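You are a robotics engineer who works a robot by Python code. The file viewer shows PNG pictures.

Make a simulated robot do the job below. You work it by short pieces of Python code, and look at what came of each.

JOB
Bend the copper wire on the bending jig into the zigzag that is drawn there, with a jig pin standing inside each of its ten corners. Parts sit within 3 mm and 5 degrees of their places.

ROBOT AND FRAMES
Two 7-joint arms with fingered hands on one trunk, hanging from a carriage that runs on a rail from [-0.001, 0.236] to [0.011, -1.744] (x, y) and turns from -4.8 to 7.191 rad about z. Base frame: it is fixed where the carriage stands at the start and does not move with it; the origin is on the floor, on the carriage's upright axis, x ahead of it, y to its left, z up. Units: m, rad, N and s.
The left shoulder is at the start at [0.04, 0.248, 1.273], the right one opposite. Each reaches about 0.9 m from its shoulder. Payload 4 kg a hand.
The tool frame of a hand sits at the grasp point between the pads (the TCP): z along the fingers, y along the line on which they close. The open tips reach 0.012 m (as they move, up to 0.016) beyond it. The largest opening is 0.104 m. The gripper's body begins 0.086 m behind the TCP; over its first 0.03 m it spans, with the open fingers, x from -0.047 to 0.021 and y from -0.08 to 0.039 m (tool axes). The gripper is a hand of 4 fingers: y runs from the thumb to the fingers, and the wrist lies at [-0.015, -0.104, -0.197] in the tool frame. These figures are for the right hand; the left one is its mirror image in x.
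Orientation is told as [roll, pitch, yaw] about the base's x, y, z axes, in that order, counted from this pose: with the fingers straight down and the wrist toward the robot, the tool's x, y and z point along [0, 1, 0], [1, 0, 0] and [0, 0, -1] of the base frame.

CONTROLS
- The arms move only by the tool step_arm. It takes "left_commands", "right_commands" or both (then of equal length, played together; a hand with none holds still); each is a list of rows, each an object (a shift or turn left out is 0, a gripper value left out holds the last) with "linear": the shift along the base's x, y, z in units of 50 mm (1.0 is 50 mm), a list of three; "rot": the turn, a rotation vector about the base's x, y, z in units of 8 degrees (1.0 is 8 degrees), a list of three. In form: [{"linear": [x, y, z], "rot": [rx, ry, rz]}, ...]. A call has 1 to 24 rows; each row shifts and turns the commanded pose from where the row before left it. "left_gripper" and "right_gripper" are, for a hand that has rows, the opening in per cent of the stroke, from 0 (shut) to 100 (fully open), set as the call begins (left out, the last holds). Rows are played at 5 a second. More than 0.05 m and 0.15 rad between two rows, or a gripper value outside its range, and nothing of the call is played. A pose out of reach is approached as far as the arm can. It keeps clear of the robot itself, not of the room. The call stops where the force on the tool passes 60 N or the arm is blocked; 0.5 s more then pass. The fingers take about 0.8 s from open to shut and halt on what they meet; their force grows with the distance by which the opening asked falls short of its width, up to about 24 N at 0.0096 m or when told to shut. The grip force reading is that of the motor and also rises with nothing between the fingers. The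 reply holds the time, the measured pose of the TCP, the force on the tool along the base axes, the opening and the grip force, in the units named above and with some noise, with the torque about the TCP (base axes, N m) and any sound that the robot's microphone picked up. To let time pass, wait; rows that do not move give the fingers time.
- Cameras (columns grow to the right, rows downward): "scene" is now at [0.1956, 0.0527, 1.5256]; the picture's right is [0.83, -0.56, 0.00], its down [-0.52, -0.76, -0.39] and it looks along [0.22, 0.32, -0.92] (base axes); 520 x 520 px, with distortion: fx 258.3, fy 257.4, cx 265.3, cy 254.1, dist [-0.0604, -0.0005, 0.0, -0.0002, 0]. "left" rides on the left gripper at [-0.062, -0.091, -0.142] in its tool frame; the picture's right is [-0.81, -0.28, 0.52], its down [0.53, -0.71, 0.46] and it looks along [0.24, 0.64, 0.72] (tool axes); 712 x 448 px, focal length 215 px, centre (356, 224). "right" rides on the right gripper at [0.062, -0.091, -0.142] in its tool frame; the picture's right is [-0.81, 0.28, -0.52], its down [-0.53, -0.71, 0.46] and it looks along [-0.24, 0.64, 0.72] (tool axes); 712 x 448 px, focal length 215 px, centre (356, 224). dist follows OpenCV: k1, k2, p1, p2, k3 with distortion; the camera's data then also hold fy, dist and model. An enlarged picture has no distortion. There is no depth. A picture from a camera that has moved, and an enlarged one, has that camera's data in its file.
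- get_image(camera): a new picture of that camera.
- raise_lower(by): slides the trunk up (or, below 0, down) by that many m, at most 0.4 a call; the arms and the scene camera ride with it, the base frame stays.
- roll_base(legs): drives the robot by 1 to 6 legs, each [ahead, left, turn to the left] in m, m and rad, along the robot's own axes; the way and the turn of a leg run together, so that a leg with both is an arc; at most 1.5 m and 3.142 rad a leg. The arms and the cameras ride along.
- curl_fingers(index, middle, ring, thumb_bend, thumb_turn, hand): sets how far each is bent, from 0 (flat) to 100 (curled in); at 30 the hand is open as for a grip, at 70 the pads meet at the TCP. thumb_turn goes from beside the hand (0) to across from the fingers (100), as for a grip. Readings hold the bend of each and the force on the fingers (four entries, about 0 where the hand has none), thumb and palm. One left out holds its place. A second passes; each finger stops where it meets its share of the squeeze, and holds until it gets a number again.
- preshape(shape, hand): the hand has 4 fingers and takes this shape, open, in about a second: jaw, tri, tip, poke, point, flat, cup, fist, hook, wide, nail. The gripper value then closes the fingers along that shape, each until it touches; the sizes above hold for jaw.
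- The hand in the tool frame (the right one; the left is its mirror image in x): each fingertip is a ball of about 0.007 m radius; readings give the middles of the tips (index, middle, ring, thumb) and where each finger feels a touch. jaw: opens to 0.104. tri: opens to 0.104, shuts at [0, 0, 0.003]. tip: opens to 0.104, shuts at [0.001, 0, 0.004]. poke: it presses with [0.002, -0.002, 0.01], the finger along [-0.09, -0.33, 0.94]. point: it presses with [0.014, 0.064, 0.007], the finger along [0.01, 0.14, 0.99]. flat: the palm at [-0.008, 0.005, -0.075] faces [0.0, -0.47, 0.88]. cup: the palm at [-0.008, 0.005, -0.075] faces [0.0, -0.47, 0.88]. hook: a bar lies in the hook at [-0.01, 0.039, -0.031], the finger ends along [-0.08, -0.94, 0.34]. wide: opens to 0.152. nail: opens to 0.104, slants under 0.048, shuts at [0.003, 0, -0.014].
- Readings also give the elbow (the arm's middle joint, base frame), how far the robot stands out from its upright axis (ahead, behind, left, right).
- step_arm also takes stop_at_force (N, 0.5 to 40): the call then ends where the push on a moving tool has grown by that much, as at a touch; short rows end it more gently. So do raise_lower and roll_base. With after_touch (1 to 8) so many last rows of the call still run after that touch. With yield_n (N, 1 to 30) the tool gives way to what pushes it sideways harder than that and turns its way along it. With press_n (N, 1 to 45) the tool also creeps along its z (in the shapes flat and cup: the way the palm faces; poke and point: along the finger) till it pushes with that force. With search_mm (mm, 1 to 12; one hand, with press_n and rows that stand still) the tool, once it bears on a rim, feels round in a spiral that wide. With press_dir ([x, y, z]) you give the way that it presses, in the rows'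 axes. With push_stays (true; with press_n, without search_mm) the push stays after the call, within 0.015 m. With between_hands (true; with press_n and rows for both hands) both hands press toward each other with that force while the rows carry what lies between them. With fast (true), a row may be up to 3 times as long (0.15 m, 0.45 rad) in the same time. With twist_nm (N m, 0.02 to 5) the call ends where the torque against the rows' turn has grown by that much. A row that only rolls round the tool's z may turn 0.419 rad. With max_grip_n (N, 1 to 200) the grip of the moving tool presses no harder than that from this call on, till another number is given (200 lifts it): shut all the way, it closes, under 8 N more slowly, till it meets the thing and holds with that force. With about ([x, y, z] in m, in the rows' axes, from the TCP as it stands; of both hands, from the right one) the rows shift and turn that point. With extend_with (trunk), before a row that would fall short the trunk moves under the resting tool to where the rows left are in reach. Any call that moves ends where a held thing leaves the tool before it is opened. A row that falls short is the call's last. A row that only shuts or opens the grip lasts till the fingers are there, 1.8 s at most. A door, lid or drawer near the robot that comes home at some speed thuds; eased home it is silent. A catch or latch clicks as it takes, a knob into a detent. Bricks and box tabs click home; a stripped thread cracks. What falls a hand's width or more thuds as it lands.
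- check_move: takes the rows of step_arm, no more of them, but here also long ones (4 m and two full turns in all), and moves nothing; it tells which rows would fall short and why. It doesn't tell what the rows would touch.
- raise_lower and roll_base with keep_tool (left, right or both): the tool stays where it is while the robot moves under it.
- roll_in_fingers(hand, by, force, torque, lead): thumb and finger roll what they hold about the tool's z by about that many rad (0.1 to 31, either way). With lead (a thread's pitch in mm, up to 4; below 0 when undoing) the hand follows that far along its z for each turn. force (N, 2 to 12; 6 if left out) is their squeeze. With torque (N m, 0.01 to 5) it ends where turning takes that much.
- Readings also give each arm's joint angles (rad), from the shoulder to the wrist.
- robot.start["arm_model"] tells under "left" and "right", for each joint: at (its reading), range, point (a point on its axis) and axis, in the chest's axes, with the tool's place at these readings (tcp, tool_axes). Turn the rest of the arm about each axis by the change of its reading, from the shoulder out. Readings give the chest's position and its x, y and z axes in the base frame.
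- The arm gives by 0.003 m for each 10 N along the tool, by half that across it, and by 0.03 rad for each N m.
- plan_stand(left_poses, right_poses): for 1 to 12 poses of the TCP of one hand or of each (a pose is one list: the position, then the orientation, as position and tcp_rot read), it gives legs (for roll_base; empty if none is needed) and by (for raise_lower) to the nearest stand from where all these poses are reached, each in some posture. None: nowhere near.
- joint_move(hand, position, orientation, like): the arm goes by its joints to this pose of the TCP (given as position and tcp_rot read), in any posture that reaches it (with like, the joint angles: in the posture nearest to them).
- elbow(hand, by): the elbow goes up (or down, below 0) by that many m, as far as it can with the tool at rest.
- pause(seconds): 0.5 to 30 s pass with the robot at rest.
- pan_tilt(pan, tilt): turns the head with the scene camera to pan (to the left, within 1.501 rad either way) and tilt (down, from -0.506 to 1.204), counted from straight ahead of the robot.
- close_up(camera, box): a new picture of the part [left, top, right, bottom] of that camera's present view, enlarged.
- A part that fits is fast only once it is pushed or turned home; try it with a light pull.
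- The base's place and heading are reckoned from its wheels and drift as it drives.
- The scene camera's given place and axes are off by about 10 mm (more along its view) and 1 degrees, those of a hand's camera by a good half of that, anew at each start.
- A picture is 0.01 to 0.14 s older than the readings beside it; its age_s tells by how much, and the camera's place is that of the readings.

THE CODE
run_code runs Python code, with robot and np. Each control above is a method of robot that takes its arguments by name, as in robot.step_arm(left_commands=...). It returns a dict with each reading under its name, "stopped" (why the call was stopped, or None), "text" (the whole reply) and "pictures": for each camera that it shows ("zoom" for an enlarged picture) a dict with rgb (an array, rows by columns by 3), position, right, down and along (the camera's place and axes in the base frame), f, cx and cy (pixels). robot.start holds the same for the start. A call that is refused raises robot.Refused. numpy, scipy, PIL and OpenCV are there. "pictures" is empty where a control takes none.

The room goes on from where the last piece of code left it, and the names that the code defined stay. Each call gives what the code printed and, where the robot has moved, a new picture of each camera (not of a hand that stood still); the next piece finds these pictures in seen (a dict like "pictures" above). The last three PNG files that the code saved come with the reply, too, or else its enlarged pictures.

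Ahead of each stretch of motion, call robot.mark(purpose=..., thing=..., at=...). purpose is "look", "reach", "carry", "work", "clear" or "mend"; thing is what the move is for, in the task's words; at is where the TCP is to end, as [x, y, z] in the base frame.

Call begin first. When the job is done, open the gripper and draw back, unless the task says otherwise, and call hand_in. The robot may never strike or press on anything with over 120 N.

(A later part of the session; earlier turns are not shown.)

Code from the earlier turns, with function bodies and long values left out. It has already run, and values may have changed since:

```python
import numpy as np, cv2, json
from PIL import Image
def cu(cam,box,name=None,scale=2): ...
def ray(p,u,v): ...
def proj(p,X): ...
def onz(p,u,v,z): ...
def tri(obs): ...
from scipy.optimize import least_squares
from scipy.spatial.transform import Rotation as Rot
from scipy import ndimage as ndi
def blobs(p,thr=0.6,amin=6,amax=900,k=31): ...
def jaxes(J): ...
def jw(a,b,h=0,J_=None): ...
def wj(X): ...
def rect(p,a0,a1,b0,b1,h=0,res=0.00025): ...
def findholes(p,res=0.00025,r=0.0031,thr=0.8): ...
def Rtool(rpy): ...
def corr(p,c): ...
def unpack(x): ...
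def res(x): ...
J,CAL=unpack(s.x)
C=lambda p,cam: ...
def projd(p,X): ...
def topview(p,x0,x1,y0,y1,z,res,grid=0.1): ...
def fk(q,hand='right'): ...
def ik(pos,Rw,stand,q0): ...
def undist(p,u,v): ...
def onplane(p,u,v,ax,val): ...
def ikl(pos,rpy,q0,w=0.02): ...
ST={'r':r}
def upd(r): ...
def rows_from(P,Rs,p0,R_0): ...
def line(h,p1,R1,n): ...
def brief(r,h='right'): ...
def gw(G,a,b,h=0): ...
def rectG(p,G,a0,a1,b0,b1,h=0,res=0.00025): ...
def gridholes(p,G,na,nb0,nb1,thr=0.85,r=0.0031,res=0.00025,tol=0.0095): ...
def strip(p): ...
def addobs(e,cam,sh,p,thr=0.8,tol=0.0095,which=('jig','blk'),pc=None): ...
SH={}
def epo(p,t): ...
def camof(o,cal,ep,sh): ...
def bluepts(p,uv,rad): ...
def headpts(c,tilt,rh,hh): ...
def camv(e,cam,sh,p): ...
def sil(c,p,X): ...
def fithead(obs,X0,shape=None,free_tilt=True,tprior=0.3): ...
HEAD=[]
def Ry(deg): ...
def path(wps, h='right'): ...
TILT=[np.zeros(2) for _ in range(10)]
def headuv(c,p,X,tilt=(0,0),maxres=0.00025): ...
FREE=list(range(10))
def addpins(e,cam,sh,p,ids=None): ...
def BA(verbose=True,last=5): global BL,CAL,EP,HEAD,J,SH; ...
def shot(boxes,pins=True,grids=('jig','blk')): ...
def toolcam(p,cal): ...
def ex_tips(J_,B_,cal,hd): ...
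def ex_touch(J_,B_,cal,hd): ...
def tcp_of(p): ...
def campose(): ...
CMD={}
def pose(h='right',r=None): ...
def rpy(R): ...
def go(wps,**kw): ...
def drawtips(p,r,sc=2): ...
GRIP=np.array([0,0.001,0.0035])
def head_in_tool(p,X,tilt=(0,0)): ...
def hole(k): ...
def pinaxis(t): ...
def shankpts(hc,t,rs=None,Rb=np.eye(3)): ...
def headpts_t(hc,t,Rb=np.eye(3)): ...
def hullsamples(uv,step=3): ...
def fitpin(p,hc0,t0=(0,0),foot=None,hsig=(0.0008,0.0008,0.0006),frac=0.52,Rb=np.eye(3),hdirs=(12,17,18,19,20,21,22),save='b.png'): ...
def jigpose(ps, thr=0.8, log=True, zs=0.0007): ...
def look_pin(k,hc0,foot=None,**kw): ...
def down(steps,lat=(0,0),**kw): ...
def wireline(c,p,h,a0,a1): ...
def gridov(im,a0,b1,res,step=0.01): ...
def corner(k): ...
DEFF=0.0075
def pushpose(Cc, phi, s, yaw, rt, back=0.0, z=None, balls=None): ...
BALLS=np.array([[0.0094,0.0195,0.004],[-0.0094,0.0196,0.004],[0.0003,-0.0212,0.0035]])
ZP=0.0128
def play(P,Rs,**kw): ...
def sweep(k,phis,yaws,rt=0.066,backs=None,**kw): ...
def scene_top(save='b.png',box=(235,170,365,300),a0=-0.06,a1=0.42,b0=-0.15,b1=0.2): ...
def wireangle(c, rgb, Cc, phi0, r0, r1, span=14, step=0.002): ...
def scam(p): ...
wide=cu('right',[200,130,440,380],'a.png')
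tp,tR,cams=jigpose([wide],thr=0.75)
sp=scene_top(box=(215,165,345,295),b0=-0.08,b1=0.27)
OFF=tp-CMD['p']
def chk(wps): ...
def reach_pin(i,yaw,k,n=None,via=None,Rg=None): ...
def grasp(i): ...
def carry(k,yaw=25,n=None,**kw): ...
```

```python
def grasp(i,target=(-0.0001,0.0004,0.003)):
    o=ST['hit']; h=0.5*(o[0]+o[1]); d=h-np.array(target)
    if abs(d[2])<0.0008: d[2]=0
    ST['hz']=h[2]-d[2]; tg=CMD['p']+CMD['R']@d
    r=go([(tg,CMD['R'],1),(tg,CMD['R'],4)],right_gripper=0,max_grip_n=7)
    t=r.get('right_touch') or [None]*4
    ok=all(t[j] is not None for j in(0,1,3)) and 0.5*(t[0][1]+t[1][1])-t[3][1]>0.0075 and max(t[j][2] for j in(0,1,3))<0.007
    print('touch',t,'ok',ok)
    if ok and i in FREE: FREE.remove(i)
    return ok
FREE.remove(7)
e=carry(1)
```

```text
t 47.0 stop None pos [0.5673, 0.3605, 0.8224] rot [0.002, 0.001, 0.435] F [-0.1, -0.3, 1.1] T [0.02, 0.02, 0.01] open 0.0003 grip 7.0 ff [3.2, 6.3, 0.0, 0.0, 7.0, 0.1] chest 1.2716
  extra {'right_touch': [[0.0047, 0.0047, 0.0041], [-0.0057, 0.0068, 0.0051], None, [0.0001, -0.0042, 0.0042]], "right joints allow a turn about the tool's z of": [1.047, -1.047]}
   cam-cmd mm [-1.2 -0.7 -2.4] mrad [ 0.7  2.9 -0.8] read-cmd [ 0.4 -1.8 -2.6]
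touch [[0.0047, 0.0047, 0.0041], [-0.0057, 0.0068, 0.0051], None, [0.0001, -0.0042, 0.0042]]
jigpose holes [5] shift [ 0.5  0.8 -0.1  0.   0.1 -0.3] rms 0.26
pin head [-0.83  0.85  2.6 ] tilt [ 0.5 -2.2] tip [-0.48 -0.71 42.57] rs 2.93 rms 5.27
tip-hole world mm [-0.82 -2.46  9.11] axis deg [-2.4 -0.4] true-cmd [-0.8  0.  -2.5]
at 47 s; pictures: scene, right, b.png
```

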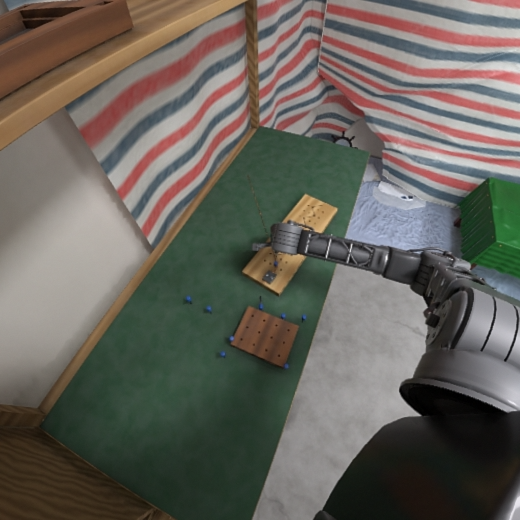

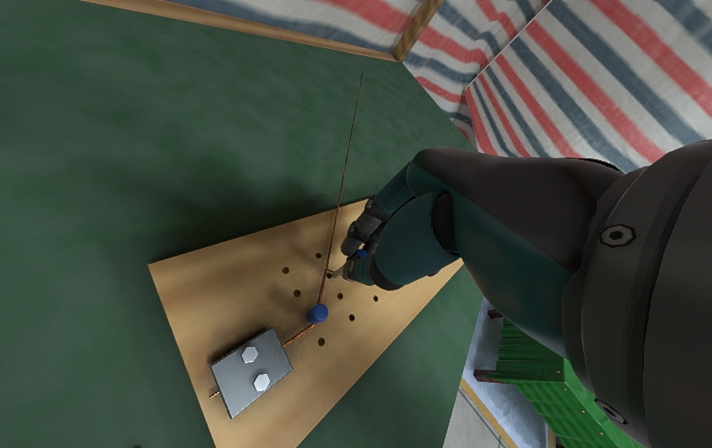

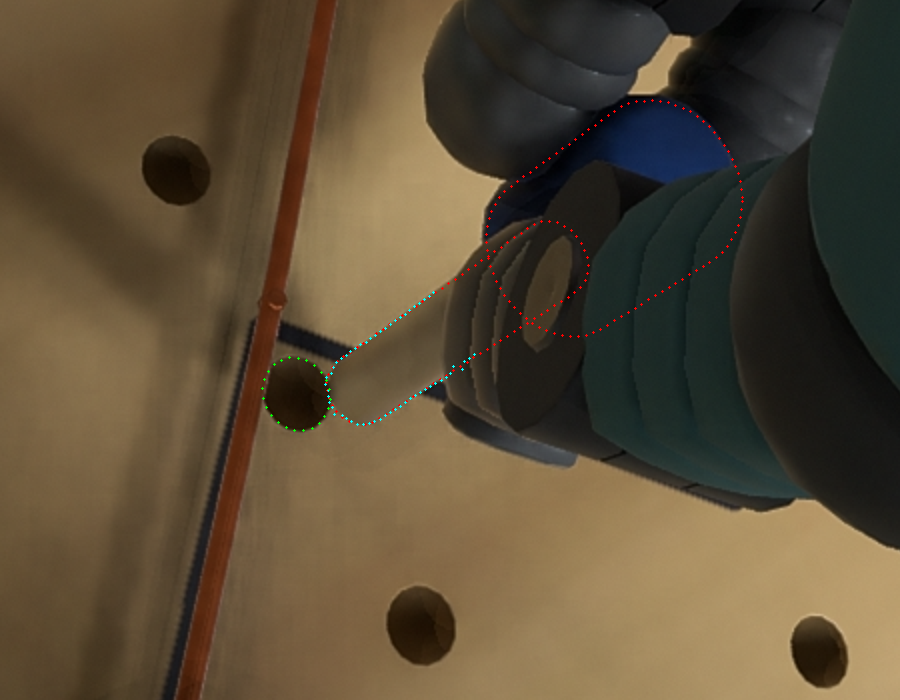

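```python
def insert(k,force=4,bias=(0,0)):
    global OFF
    tp,tR,tip,axv=ST['tp'],ST['tR'],ST['tip'],ST['axv']; a=tR@axv; rv=np.cross(a,[0,0,-1.])
    if np.linalg.norm(rv)<np.radians(1.2): rv=rv*0
    dR=Rot.from_rotvec(rv).as_matrix(); h0=ST['e'][2]
    hs=[h0-0.001]+[h for h in (0.005,0.002,-0.001,-0.004,-0.009,-0.014,-0.018,-0.021,-0.023,-0.025,-0.027,-0.028) if h<h0-0.002]
    OFF=tp-CMD['p']; P=[hole(k)+[bias[0],bias[1],h]-dR@tR@tip-OFF for h in hs]; Rs=[dR@CMD['R']]*len(P)
    robot.mark(purpose='work',thing='jig pin into the hole of corner %d'%(k+1),at=[float(v) for v in hole(k)+[0,0,0.021]])
    r=play(P,Rs,stop_at_force=force); cp,cR=ST['cp']; z=0.5*(cp[2]+r['right_position'][2])
    if r['stopped']: CMD['p'][2]=z-OFF[2]
    depth=(J['o'][2]-(z+(dR@tR@tip)[2]))*1000; print('depth mm',round(depth,1),'touch',r.get('right_touch'))
    ft=cu('right',[290,215,400,315]); Image.fromarray(ft['rgb']).save('a.png'); return depth
dep=insert(1)
```

```text
t 49.7 stop stopped in row 11 (right hand): the force on the tool changed by as much as was asked; the commanded pose now lies on the row's line, as far along as the tool got pos [0.5652, 0.3638, 0.7934] rot [-0.008, -0.041, 0.441] F [0.9, -0.4, 0.5] T [-0.03, 0.03, 0.0] open 0.0019 grip 9.0 ff [3.8, 9.2, 0.0, 0.0, 10.0, 0.0] chest 1.2715
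  extra {'right_touch': [[0.0041, 0.0046, 0.004], [-0.006, 0.0064, 0.0039], None, [-0.001, -0.0031, 0.0043]], "right joints allow a turn about the tool's z of": [2.967, -1.047], 'stopped in row 11 (right hand)': "the force on the tool changed by as much as was asked; the commanded pose now lies on the row's line, as far along as the tool got"}
   cam-cmd mm [-1.9 -0.2  5.2] mrad [-0.6  0.5  2. ]
depth mm 20.2 touch [[0.0041, 0.0046, 0.004], [-0.006, 0.0064, 0.0039], None, [-0.001, -0.0031, 0.0043]]
at 50 s; pictures: scene, right, a.png
```

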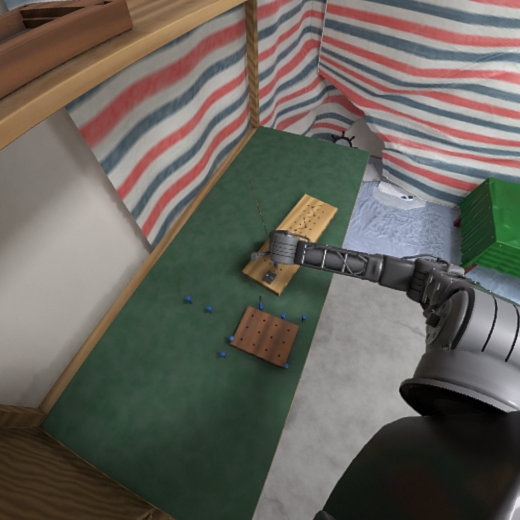

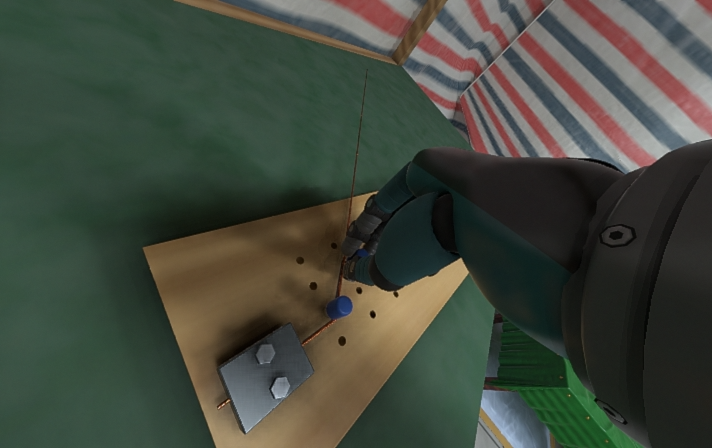

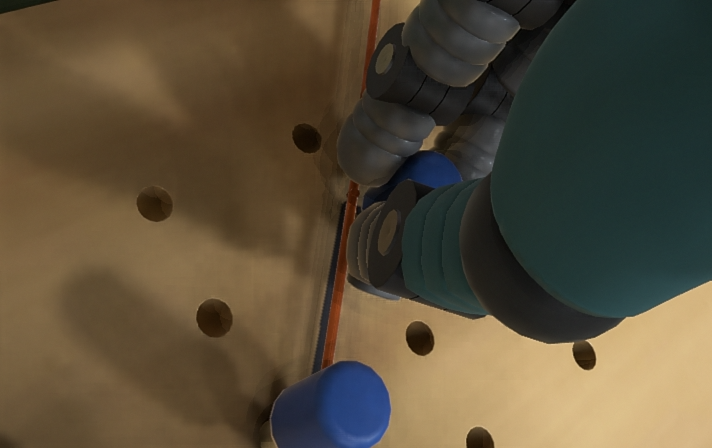

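```python
def to_wire(k,phi,yaw,rt,back=0.006,n=3):
    s=1 if k%2==0 else -1; s0,Rs0=pushpose(corner(k),phi,s,yaw,rt,back=back); s0=s0-OFF; p0_=CMD['p'].copy()
    robot.mark(purpose='reach',thing='copper wire beyond corner %d'%(k+1),at=[float(v) for v in s0+OFF])
    d=s0-p0_; d[2]=0; u=d/np.linalg.norm(d); dyaw=np.linalg.norm(Rot.from_matrix(Rs0@CMD['R'].T).as_rotvec()); n=max(n,int(np.ceil(dyaw/0.11)))
    wps=[(p0_+[0,0,0.001],CMD['R'],2),(p0_+0.002*u+[0,0,0.024],CMD['R'],2),(s0-0.008*u+[0,0,0.026],Rs0,n),(s0+[0,0,0.004],Rs0,2),(s0,Rs0,1)]
    if not chk(wps): return None
    return go(wps,right_gripper=24)
def relocate(box=(200,130,440,380),save='a.png'):
    global OFF
    wide=cu('right',list(box)); tp,tR,cams=jigpose([wide],thr=0.75); OFF=tp-CMD['p']
    print('true-cmd',np.round(OFF*1000,1),'height',round((tp-J['o'])[2]*1000,1)); ST.update(tp=tp,tR=tR,wide=wide,wcam=cams[0])
    if save: Image.fromarray(wide['rgb']).resize((1068,672),Image.BICUBIC).save(save)
    return wide,cams[0]
def pinheight(k,p,c):
    X=hole(k)+[0,0,0.018]; uv=headuv(c,p,X,maxres=0.0004)
    if uv is None: return None
    s=least_squares(lambda x:np.r_[(projd(c,X+x)[0]-uv)/0.5,x[:2]/0.0003],np.zeros(3),x_scale=0.001); return np.round((s.x+[0,0,0.018])*1000,1)
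r=to_wire(1,48,52,0.078)
wide,c=relocate(box=(130,170,430,448)); print([pinheight(k,wide,c) for k in(0,1)], r['right_fingertips'])
```

```text
t 53.0 stop None pos [0.6179, 0.4317, 0.784] rot [0.0, -0.001, 0.913] F [0.0, -0.9, 0.3] T [0.0, 0.0, -0.03] open 0.0251 grip 0.0 ff [0.0, 0.0, 0.0, 0.0, 0.1, 0.0] chest 1.2716
  extra {"right joints allow a turn about the tool's z of": [2.094, -1.745]}
   cam-cmd mm [-2.2  0.6 -1.7] mrad [ 1.  -4.8  5. ] read-cmd [-1.1 -1.  -2.1]
jigpose holes [16] shift [ 0.6  1.1  0.2 -0.   1.2 -0.9] rms 0.36
true-cmd [-1.6  1.6 -1.5] height 13.8
[None, None] [[0.0092, 0.0192, 0.004], [-0.0089, 0.0189, 0.0045], [-0.0248, -0.007, -0.0552], [0.0003, -0.0208, 0.0031]]
at 53 s; pictures: scene, right, a.png
```

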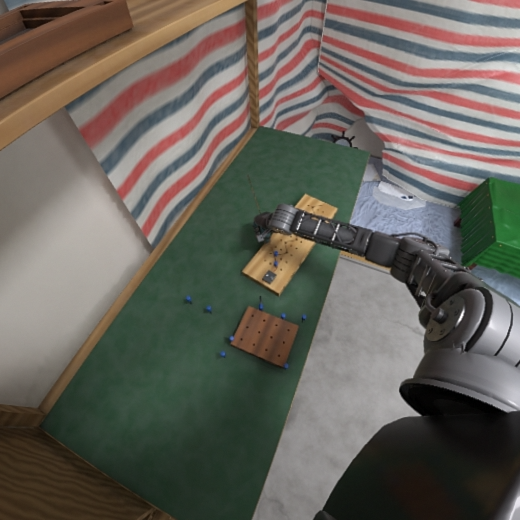

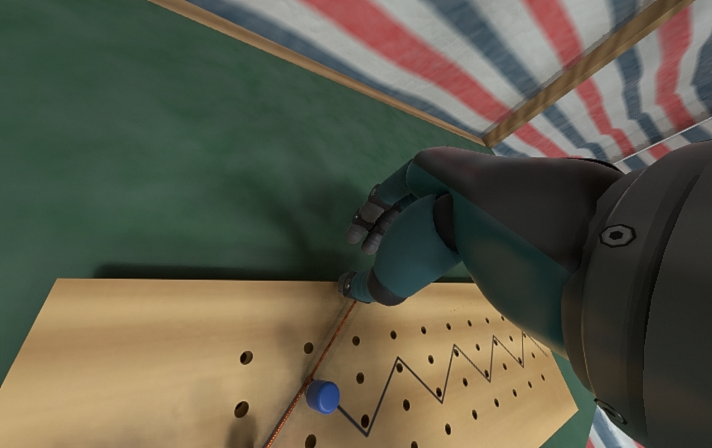

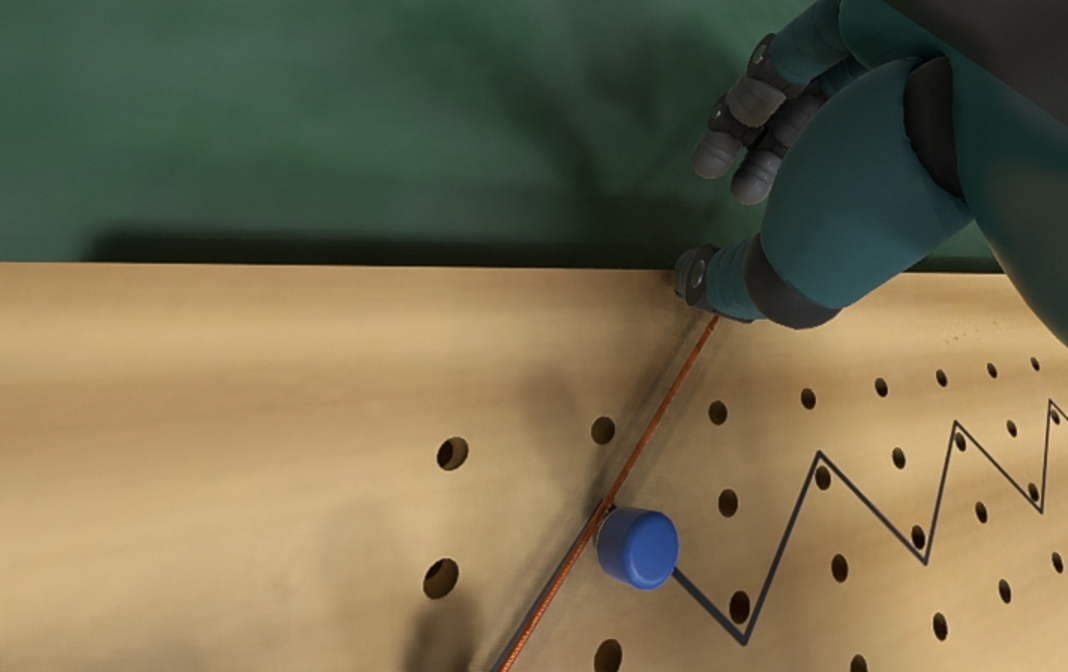

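```python
def bend(k,phi0,phi1,yaw0,yaw1,rt,n=11,ease=0.007,**kw):
    s=1 if k%2==0 else -1; t=np.arange(0,n+1)/n; t=0.35*t+0.65*(3*t*t-2*t**3)
    ph=list(phi0+(phi1-phi0)*t)+[phi1]*3; yw=list(yaw0+(yaw1-yaw0)*t)+[yaw1]*3; bk=[0]*(n+2)+[ease,ease]
    robot.mark(purpose='work',thing='copper wire round pin %d'%(k+1),at=[float(v) for v in pushpose(corner(k),phi1,s,yaw1,rt,ease)[0]])
    W=[pushpose(corner(k),f,s,y,rt,b) for f,y,b in zip(ph,yw,bk)]; P=[w[0]-OFF for w in W]; Rs=[w[1] for w in W]
    t_=robot.check_move(right_commands=rows_from(P,Rs,CMD['p'],CMD['R']))['text'].split('\n')[0]
    if 'every row' not in t_: print('CHECK',t_); return None
    return play(P,Rs,**kw)
def survey(k,box=(170,130,450,400)):
    wide,c=relocate(box=box); s=1 if k%2==0 else -1
    sp=scene_top(box=(225,175,355,305),b0=-0.14,b1=0.16)
    print('link hand',wireangle(c,wide['rgb'],corner(k),45*s,0.008,0.048),'\nlink scene',wireangle(scam(sp),sp['rgb'],corner(k),45*s,0.008,0.048))
    if k<8: print('tail',wireangle(scam(sp),sp['rgb'],corner(k),45*s,0.055,0.05*(10-k),8,0.004))
    if k>0: print('previous',wireangle(c,wide['rgb'],corner(k-1),-45*s,0.008,0.044))
    ST['sp']=sp
r=bend(1,48,-46.3,52,25,0.078)
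survey(1)
```

```text
t 56.5 stop None pos [0.6411, 0.3226, 0.7837] rot [0.004, 0.0, 0.441] F [-0.1, 0.1, -0.7] T [0.01, 0.01, -0.01] open 0.0252 grip 0.1 ff [0.1, 0.0, 0.0, 0.0, 0.1, 0.0] chest 1.271
  extra {"right joints allow a turn about the tool's z of": [2.793, -0.873]}
   cam-cmd mm [-1.4  0.2 -1.3] mrad [3.1 1.6 4.2]
jigpose holes [11] shift [ 0.2  0.3 -0.8 -0.9  0.1 -1.5] rms 0.51
true-cmd [-1.2  0.5 -2.1] height 12.2
link hand {'ang': -40.55, 'from_corner': -42.17, 'off': -0.83, 'n': 15, 'r': 29} 
link scene {'ang': -39.62, 'from_corner': -40.98, 'off': -0.86, 'n': 8, 'r': 36}
tail {'ang': -45.55, 'from_corner': -42.75, 'off': 3.92, 'n': 7, 'r': 80}
previous {'ang': 44.42, 'from_corner': 44.06, 'off': -0.15, 'n': 18, 'r': 25}
at 56 s; pictures: scene, right, a.png, b.png
```

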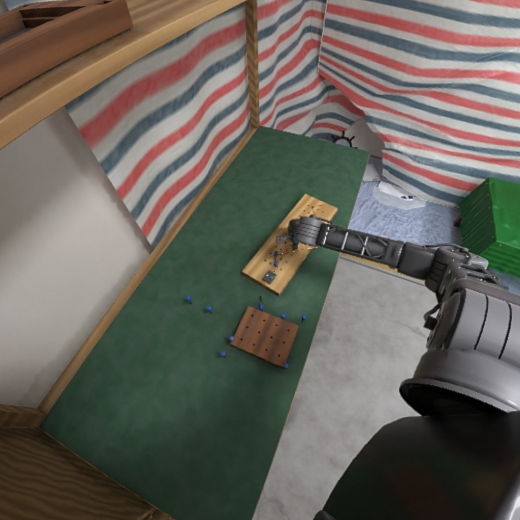

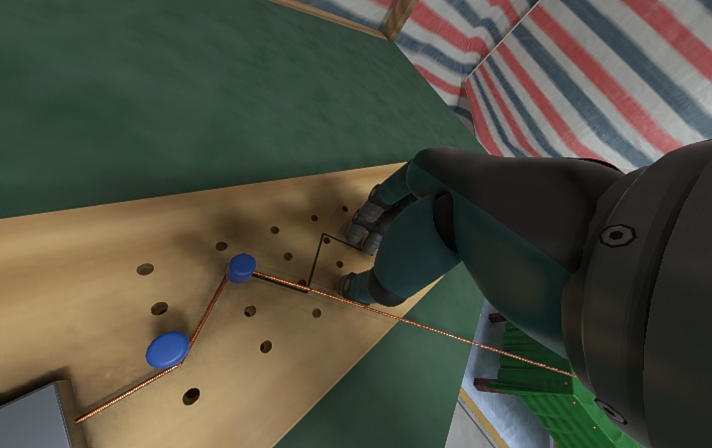

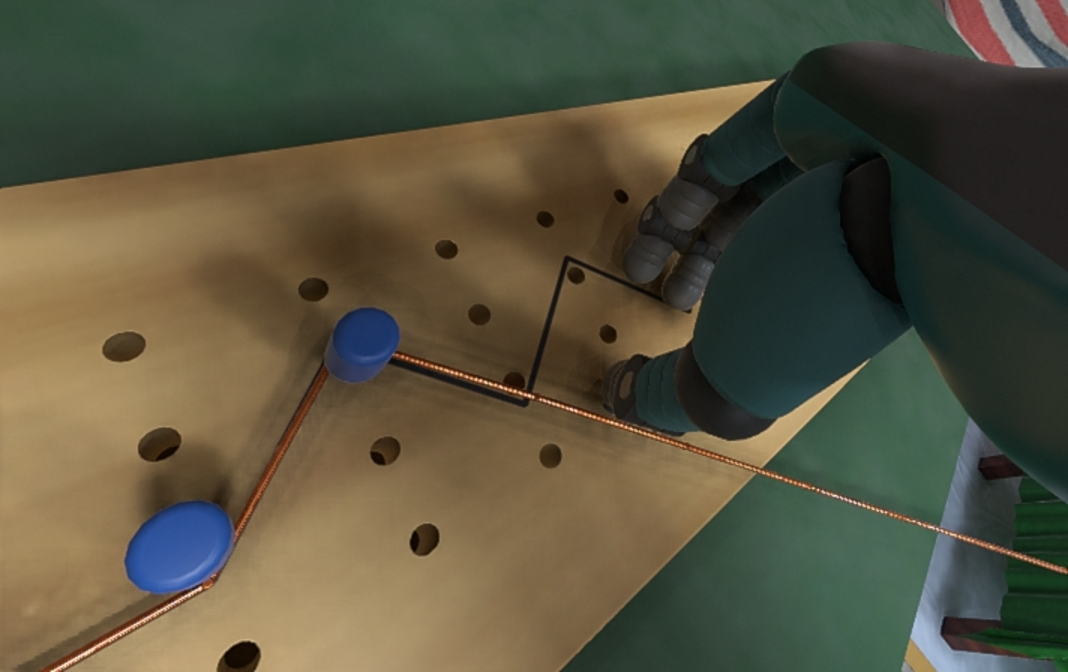

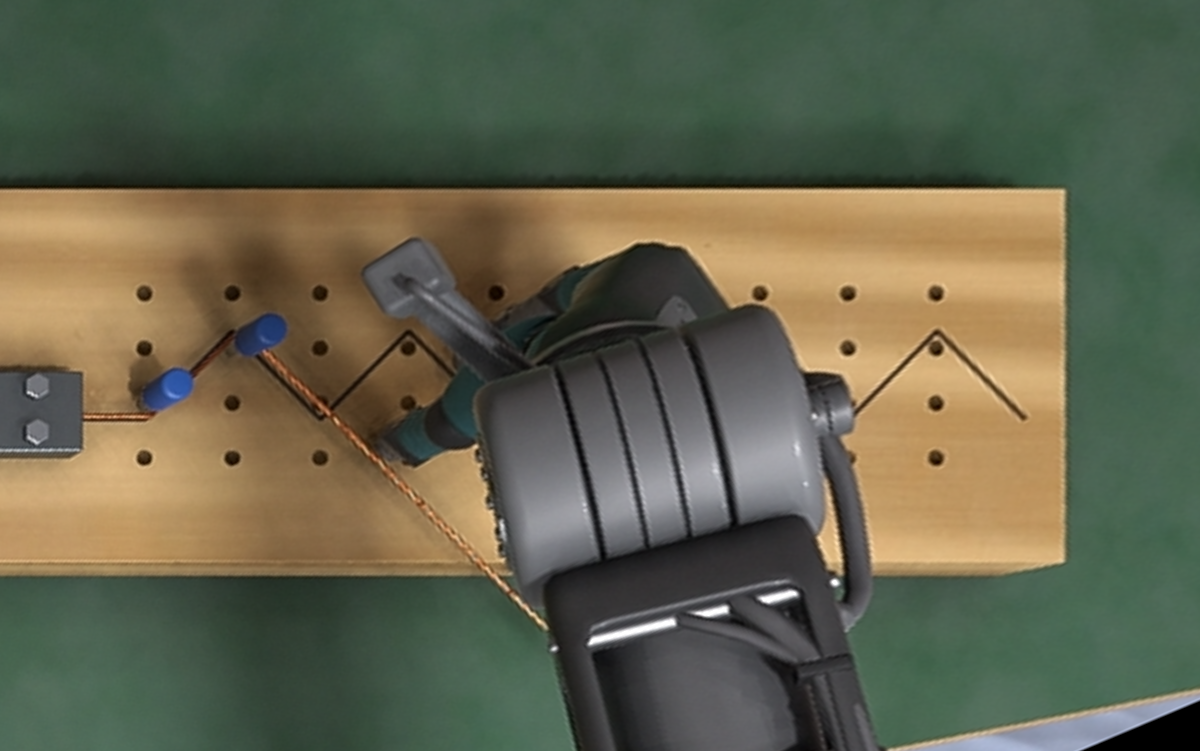

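```python
def pushpose(Cc,phi,s,yaw,rc,back=0.0,z=None,balls=None):
    # the index (left push) or the thumb (right push) touches the wire at radius rc from the corner
    f=np.radians(phi); u=np.array([np.cos(f),np.sin(f)]); n=s*np.array([-u[1],u[0]]); R=Ry(yaw); ex,ey=jaxes(J)
    B=(BALLS if balls is None else balls)@R.T; B=np.c_[B@ex,B@ey]; b=B[0 if s>0 else 2]
    ab=Cc+rc*u-n*(DEFF+back)-b
    return jw(ab[0],ab[1],ZP if z is None else z),R
def arc(k,seq,**kw):
    s=1 if k%2==0 else -1; W=[pushpose(corner(k),f,s,y,rc,b) for f,y,rc,b in seq]
    return play([w[0]-OFF for w in W],[w[1] for w in W],**kw)
robot.mark(purpose='work',thing='copper wire round pin 2',at=[float(v) for v in pushpose(corner(1),-47,-1,25,0.041)[0]])
r=arc(1,[(-41,25,0.068,0.004),(-41,25,0.052,0.004),(-41,25,0.042,0.003),(-43,25,0.041,0),(-46,25,0.041,0),(-47.5,25,0.041,0),(-47.5,25,0.041,0),(-47.5,25,0.041,0)])
print(r['right_fingertips'],r.get('right_touch'))
survey(1,box=(200,200,480,420))
th=wj(ST['tp']+ST['tR']@np.array(r['right_fingertips'][3])); print('thumb',np.round(th*1000,1),'angle/r',np.degrees(np.arctan2(*(th[:2]-corner(1))[::-1])),np.linalg.norm(th[:2]-corner(1)))
```

```text
t 58.5 stop None pos [0.6181, 0.3486, 0.7831] rot [0.004, 0.0, 0.441] F [-0.8, 0.1, 0.3] T [0.03, -0.01, 0.01] open 0.0269 grip 0.0 ff [0.1, 0.0, 0.1, 0.0, 0.1, 0.0] chest 1.271
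  extra {'left_mean force': [0.17, -0.15, 0.11], 'right_mean force': [0.29, 0.07, 0.1], "right joints allow a turn about the tool's z of": [2.793, -0.873]}
   cam-cmd mm [-0.   1.4 -2.9] mrad [4.4 1.2 6.1]
[[0.0092, 0.0192, 0.004], [-0.0089, 0.0189, 0.0045], [-0.0248, -0.007, -0.0552], [0.0005, -0.0191, 0.0023]] None
jigpose holes [9] shift [ 0.3 -0.2  0.1 -1.1 -0.3 -2.1] rms 0.57
true-cmd [ 0.2  1.3 -2.8] height 12.1
link hand {'ang': -45.11, 'from_corner': -42.44, 'off': 1.4, 'n': 11, 'r': 30} 
link scene {'ang': -42.23, 'from_corner': -39.6, 'off': 1.24, 'n': 11, 'r': 27}
tail None
previous {'ang': 43.79, 'from_corner': 43.85, 'off': 0.03, 'n': 15, 'r': 28}
thumb [71.6  5.8  9.8] angle/r -32.29359154140581 0.04277932078144852
at 59 s; pictures: scene, right, a.png, b.png
```

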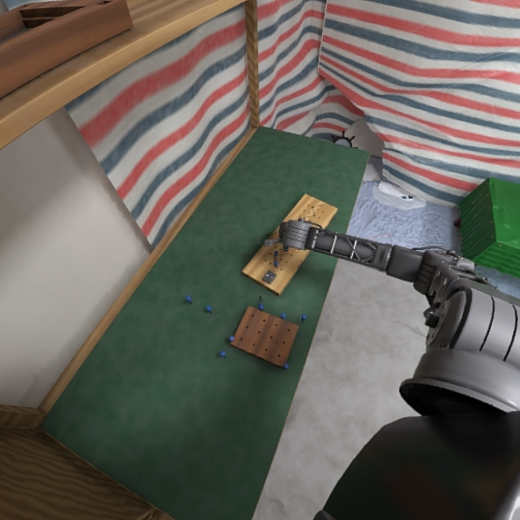

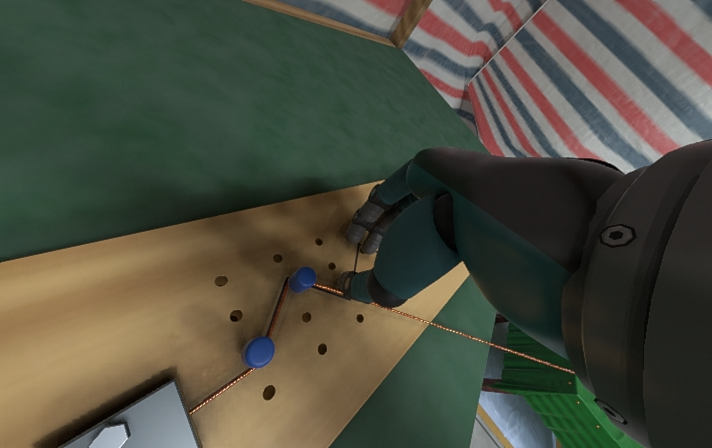

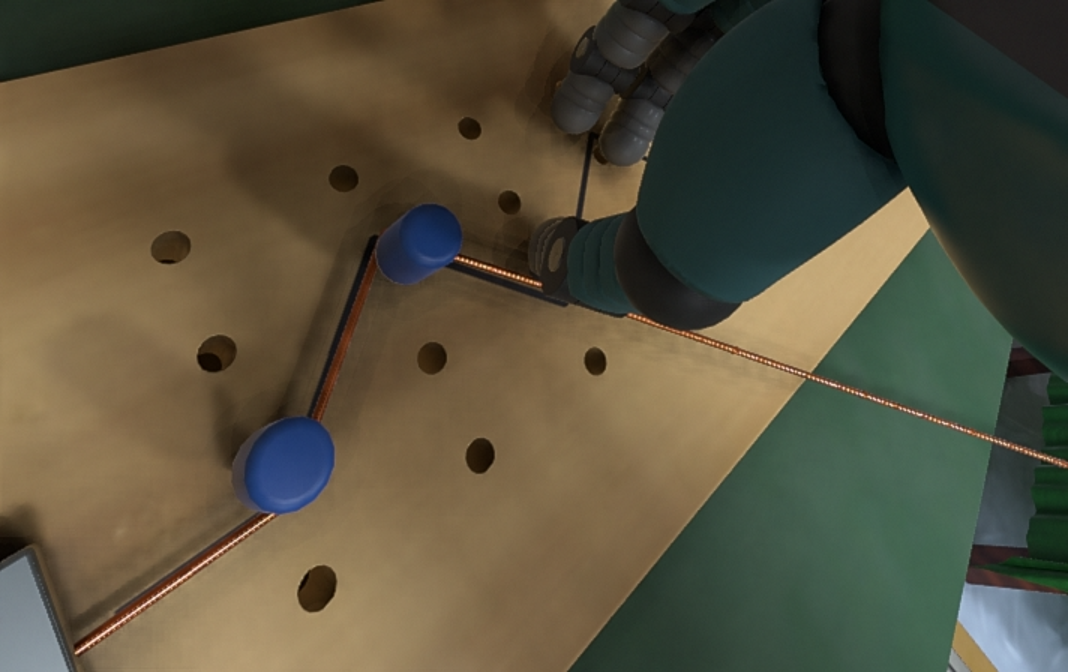

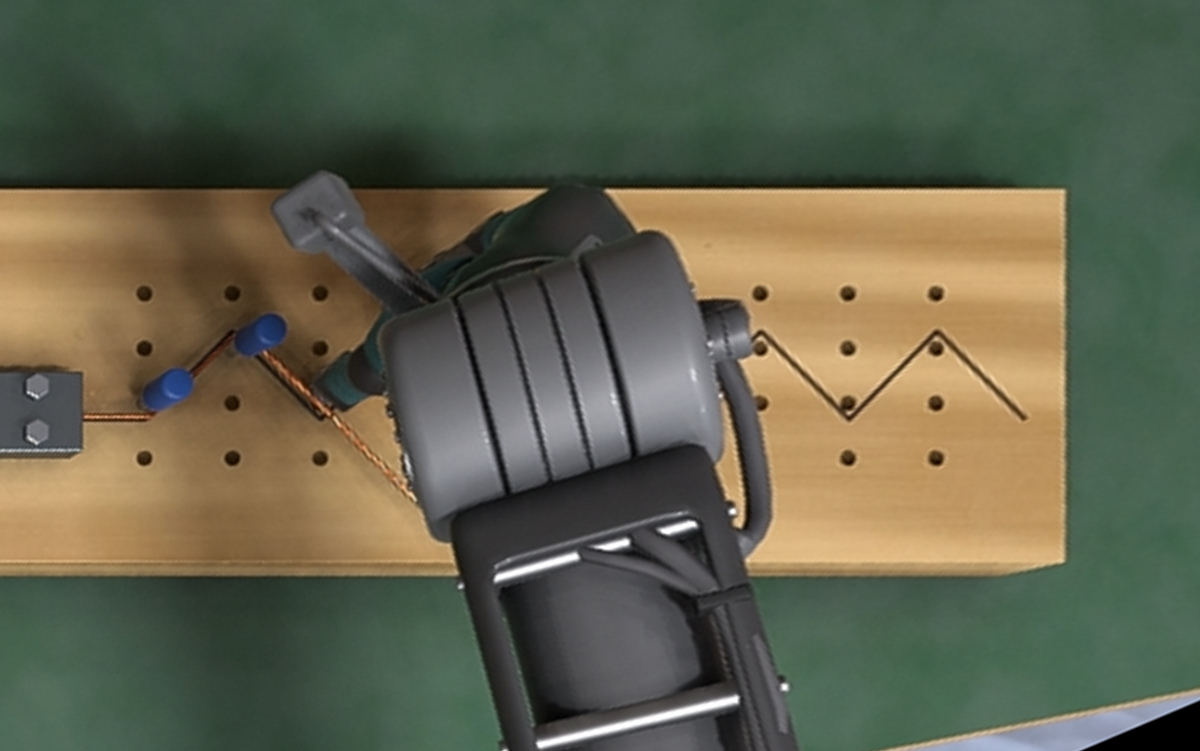

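```python
def nudge(k,mm,hold=2,then=None):
    s=1 if k%2==0 else -1; ex,ey=jaxes(J); n=(-ex+s*ey)/np.sqrt(2); p=CMD['p'].copy()
    P=[p+n*mm*0.0006,p+n*mm*0.001]+[p+n*mm*0.001]*hold
    if then: P+=[p+n*(mm-then)*0.001]*2
    return play(P,[CMD['R']]*len(P))
def linktop(k,p,c,save='c.png'):
    Cc=corner(k); a0,b1=Cc[0]-0.045,0.05; res=0.0001
    im=rectG(dict(c,rgb=p['rgb']),J,a0,a0+0.125,-0.03,b1,0.0049,res)
    px=lambda ab:(int(round((ab[0]-a0)/res)),int(round((b1-ab[1])/res)))
    for j in range(max(k-1,0),min(k+2,10)):
        for t in np.linspace(0,1,26): cv2.circle(im,px(corner(j)+(corner(j+1)-corner(j))*t),1,(0,255,255),-1)
    for j in range(max(k-1,0),min(k+2,10)): cv2.circle(im,px(wj(hole(j))),30,(0,255,0),1)
    Image.fromarray(im).save(save)
r=nudge(1,4)
print(r['right_fingertips'],r.get('right_touch'))
survey(1,box=(240,230,440,360)); linktop(1,ST['wide'],ST['wcam'])
```

```text
t 59.8 stop None pos [0.6141, 0.3451, 0.7847] rot [0.004, -0.002, 0.441] F [2.6, 1.2, 1.2] T [0.02, 0.01, 0.01] open 0.0236 grip 0.1 ff [0.1, 0.0, 0.0, 0.1, 3.2, 0.1] chest 1.271
  extra {'left_mean force': [-0.12, -0.14, -0.39], 'right_mean force': [1.96, 0.72, 1.61], 'right_touch': [None, None, None, [-0.0001, -0.0238, 0.0084]], "right joints allow a turn about the tool's z of": [2.793, -0.873]}
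   cam-cmd mm [ 0.2  0.8 -2.2] mrad [ 4.  -0.3  5.1]
[[0.0092, 0.0192, 0.004], [-0.0089, 0.0189, 0.0045], [-0.0248, -0.007, -0.0552], [-0.0006, -0.0176, 0.0028]] [None, None, None, [-0.0001, -0.0238, 0.0084]]
jigpose holes [6] shift [ 0.1  0.6  0.4 -0.1 -0.2 -0.5] rms 0.31
true-cmd [ 0.3  1.5 -1.7] height 13.2
link hand {'ang': -45.14, 'from_corner': -43.73, 'off': 0.72, 'n': 10, 'r': 29} 
link scene {'ang': -43.73, 'from_corner': -41.81, 'off': 0.95, 'n': 9, 'r': 28}
tail {'ang': -46.03, 'from_corner': -45.95, 'off': 0.1, 'n': 3, 'r': 72}
previous {'ang': 43.63, 'from_corner': 43.36, 'off': -0.13, 'n': 15, 'r': 28}
at 60 s; pictures: scene, right, a.png, b.png, c.png
```

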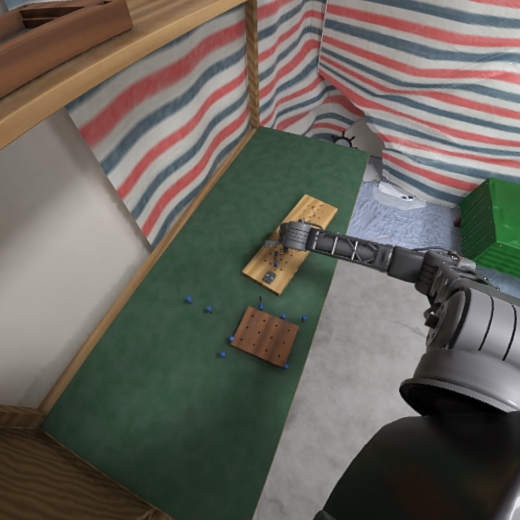

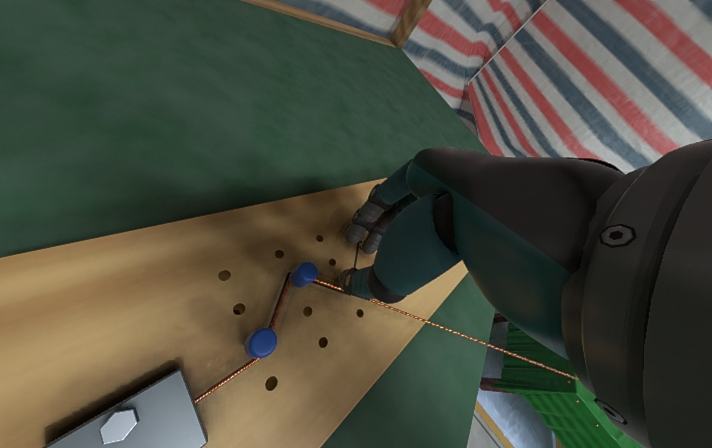

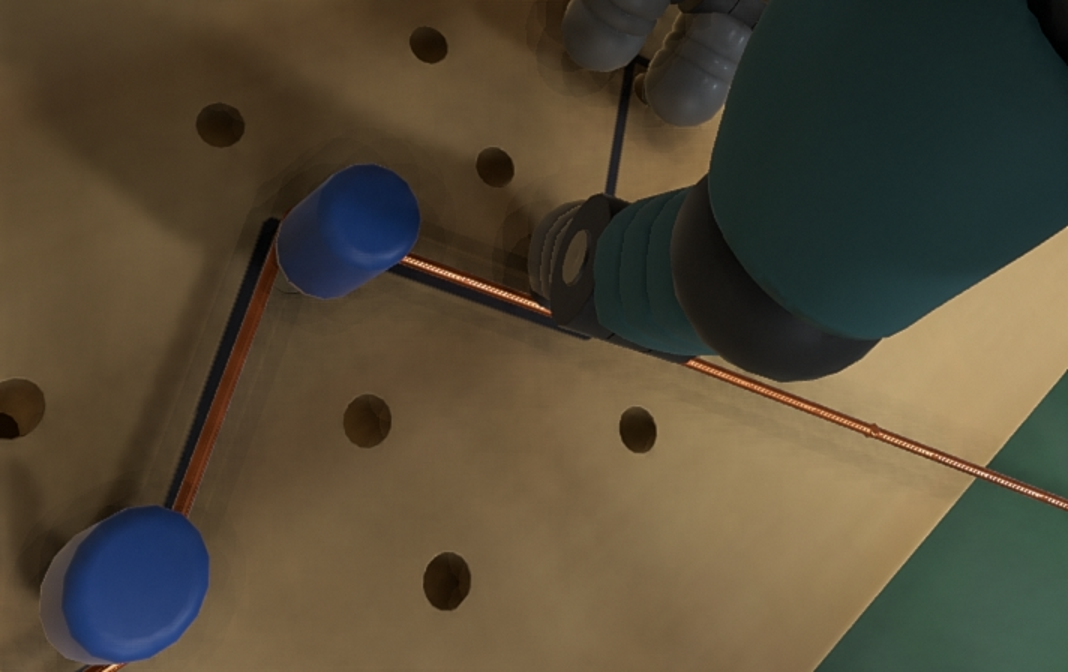

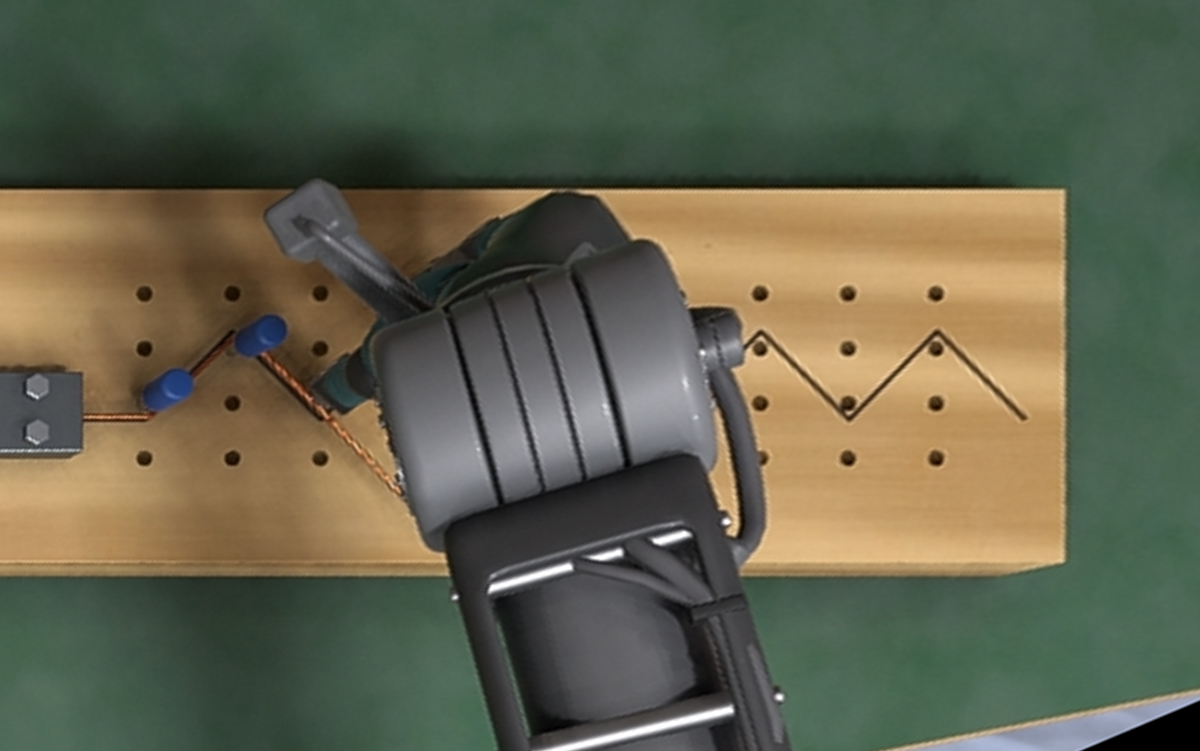

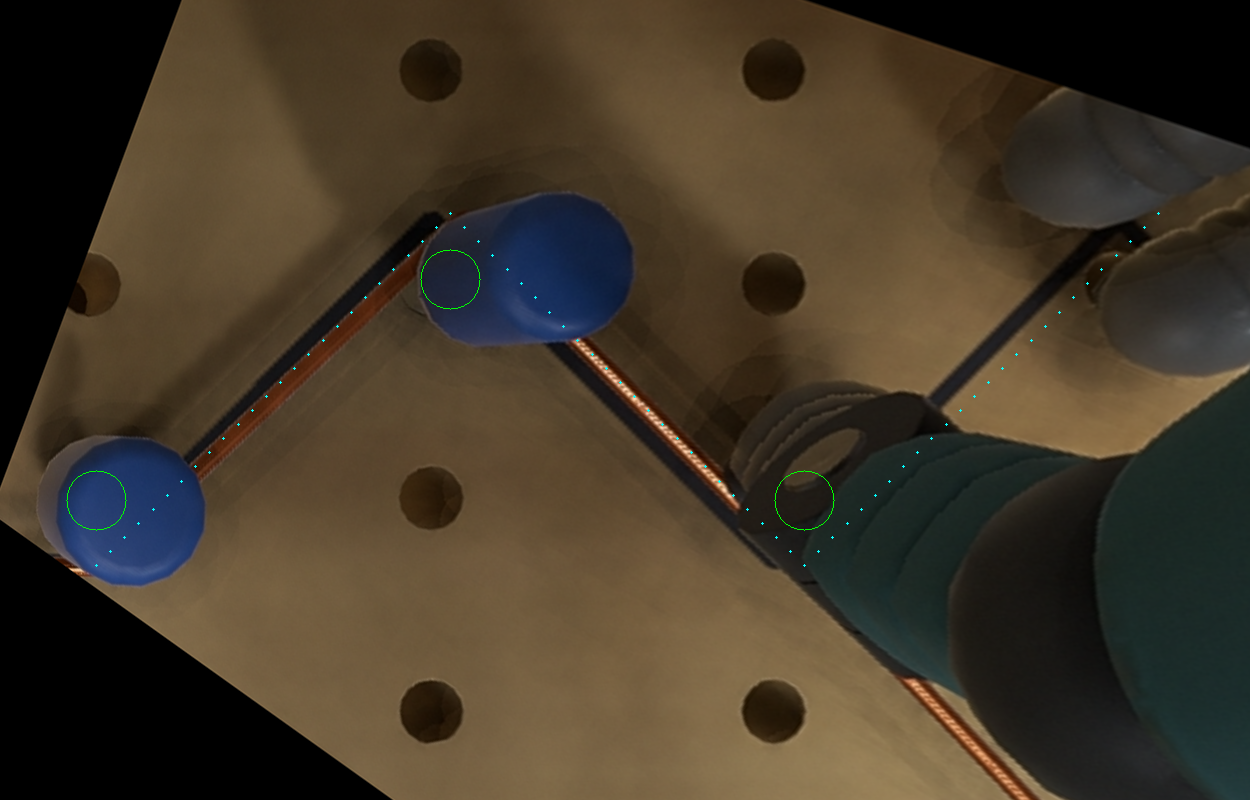

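```python
r=nudge(1,2.6,hold=1,then=10)
survey(1,box=(240,230,440,360)); linktop(1,ST['wide'],ST['wcam'])
```

```text
t 61.3 stop None pos [0.6184, 0.3496, 0.783] rot [0.004, 0.0, 0.441] F [-0.1, -0.6, 0.7] T [0.0, -0.01, 0.0] open 0.0268 grip 0.0 ff [0.1, 0.0, 0.1, 0.0, 0.1, 0.0] chest 1.2709
  extra {"right joints allow a turn about the tool's z of": [2.793, -0.873]}
   cam-cmd mm [-0.6  1.  -1.3] mrad [3.3 0.6 5.5]
jigpose holes [5] shift [-0.7  0.2 -1.   0.  -0.3 -0.4] rms 0.47
true-cmd [-1.3  1.2 -2.3] height 12.6
link hand {'ang': -52.2, 'from_corner': -49.03, 'off': 1.77, 'n': 12, 'r': 32} 
link scene {'ang': -47.72, 'from_corner': -51.45, 'off': -1.74, 'n': 6, 'r': 27}
tail {'ang': -49.48, 'from_corner': -50.2, 'off': -1.15, 'n': 8, 'r': 91}
previous {'ang': 43.74, 'from_corner': 43.78, 'off': 0.02, 'n': 15, 'r': 28}
at 61 s; pictures: scene, right, a.png, b.png, c.png
```

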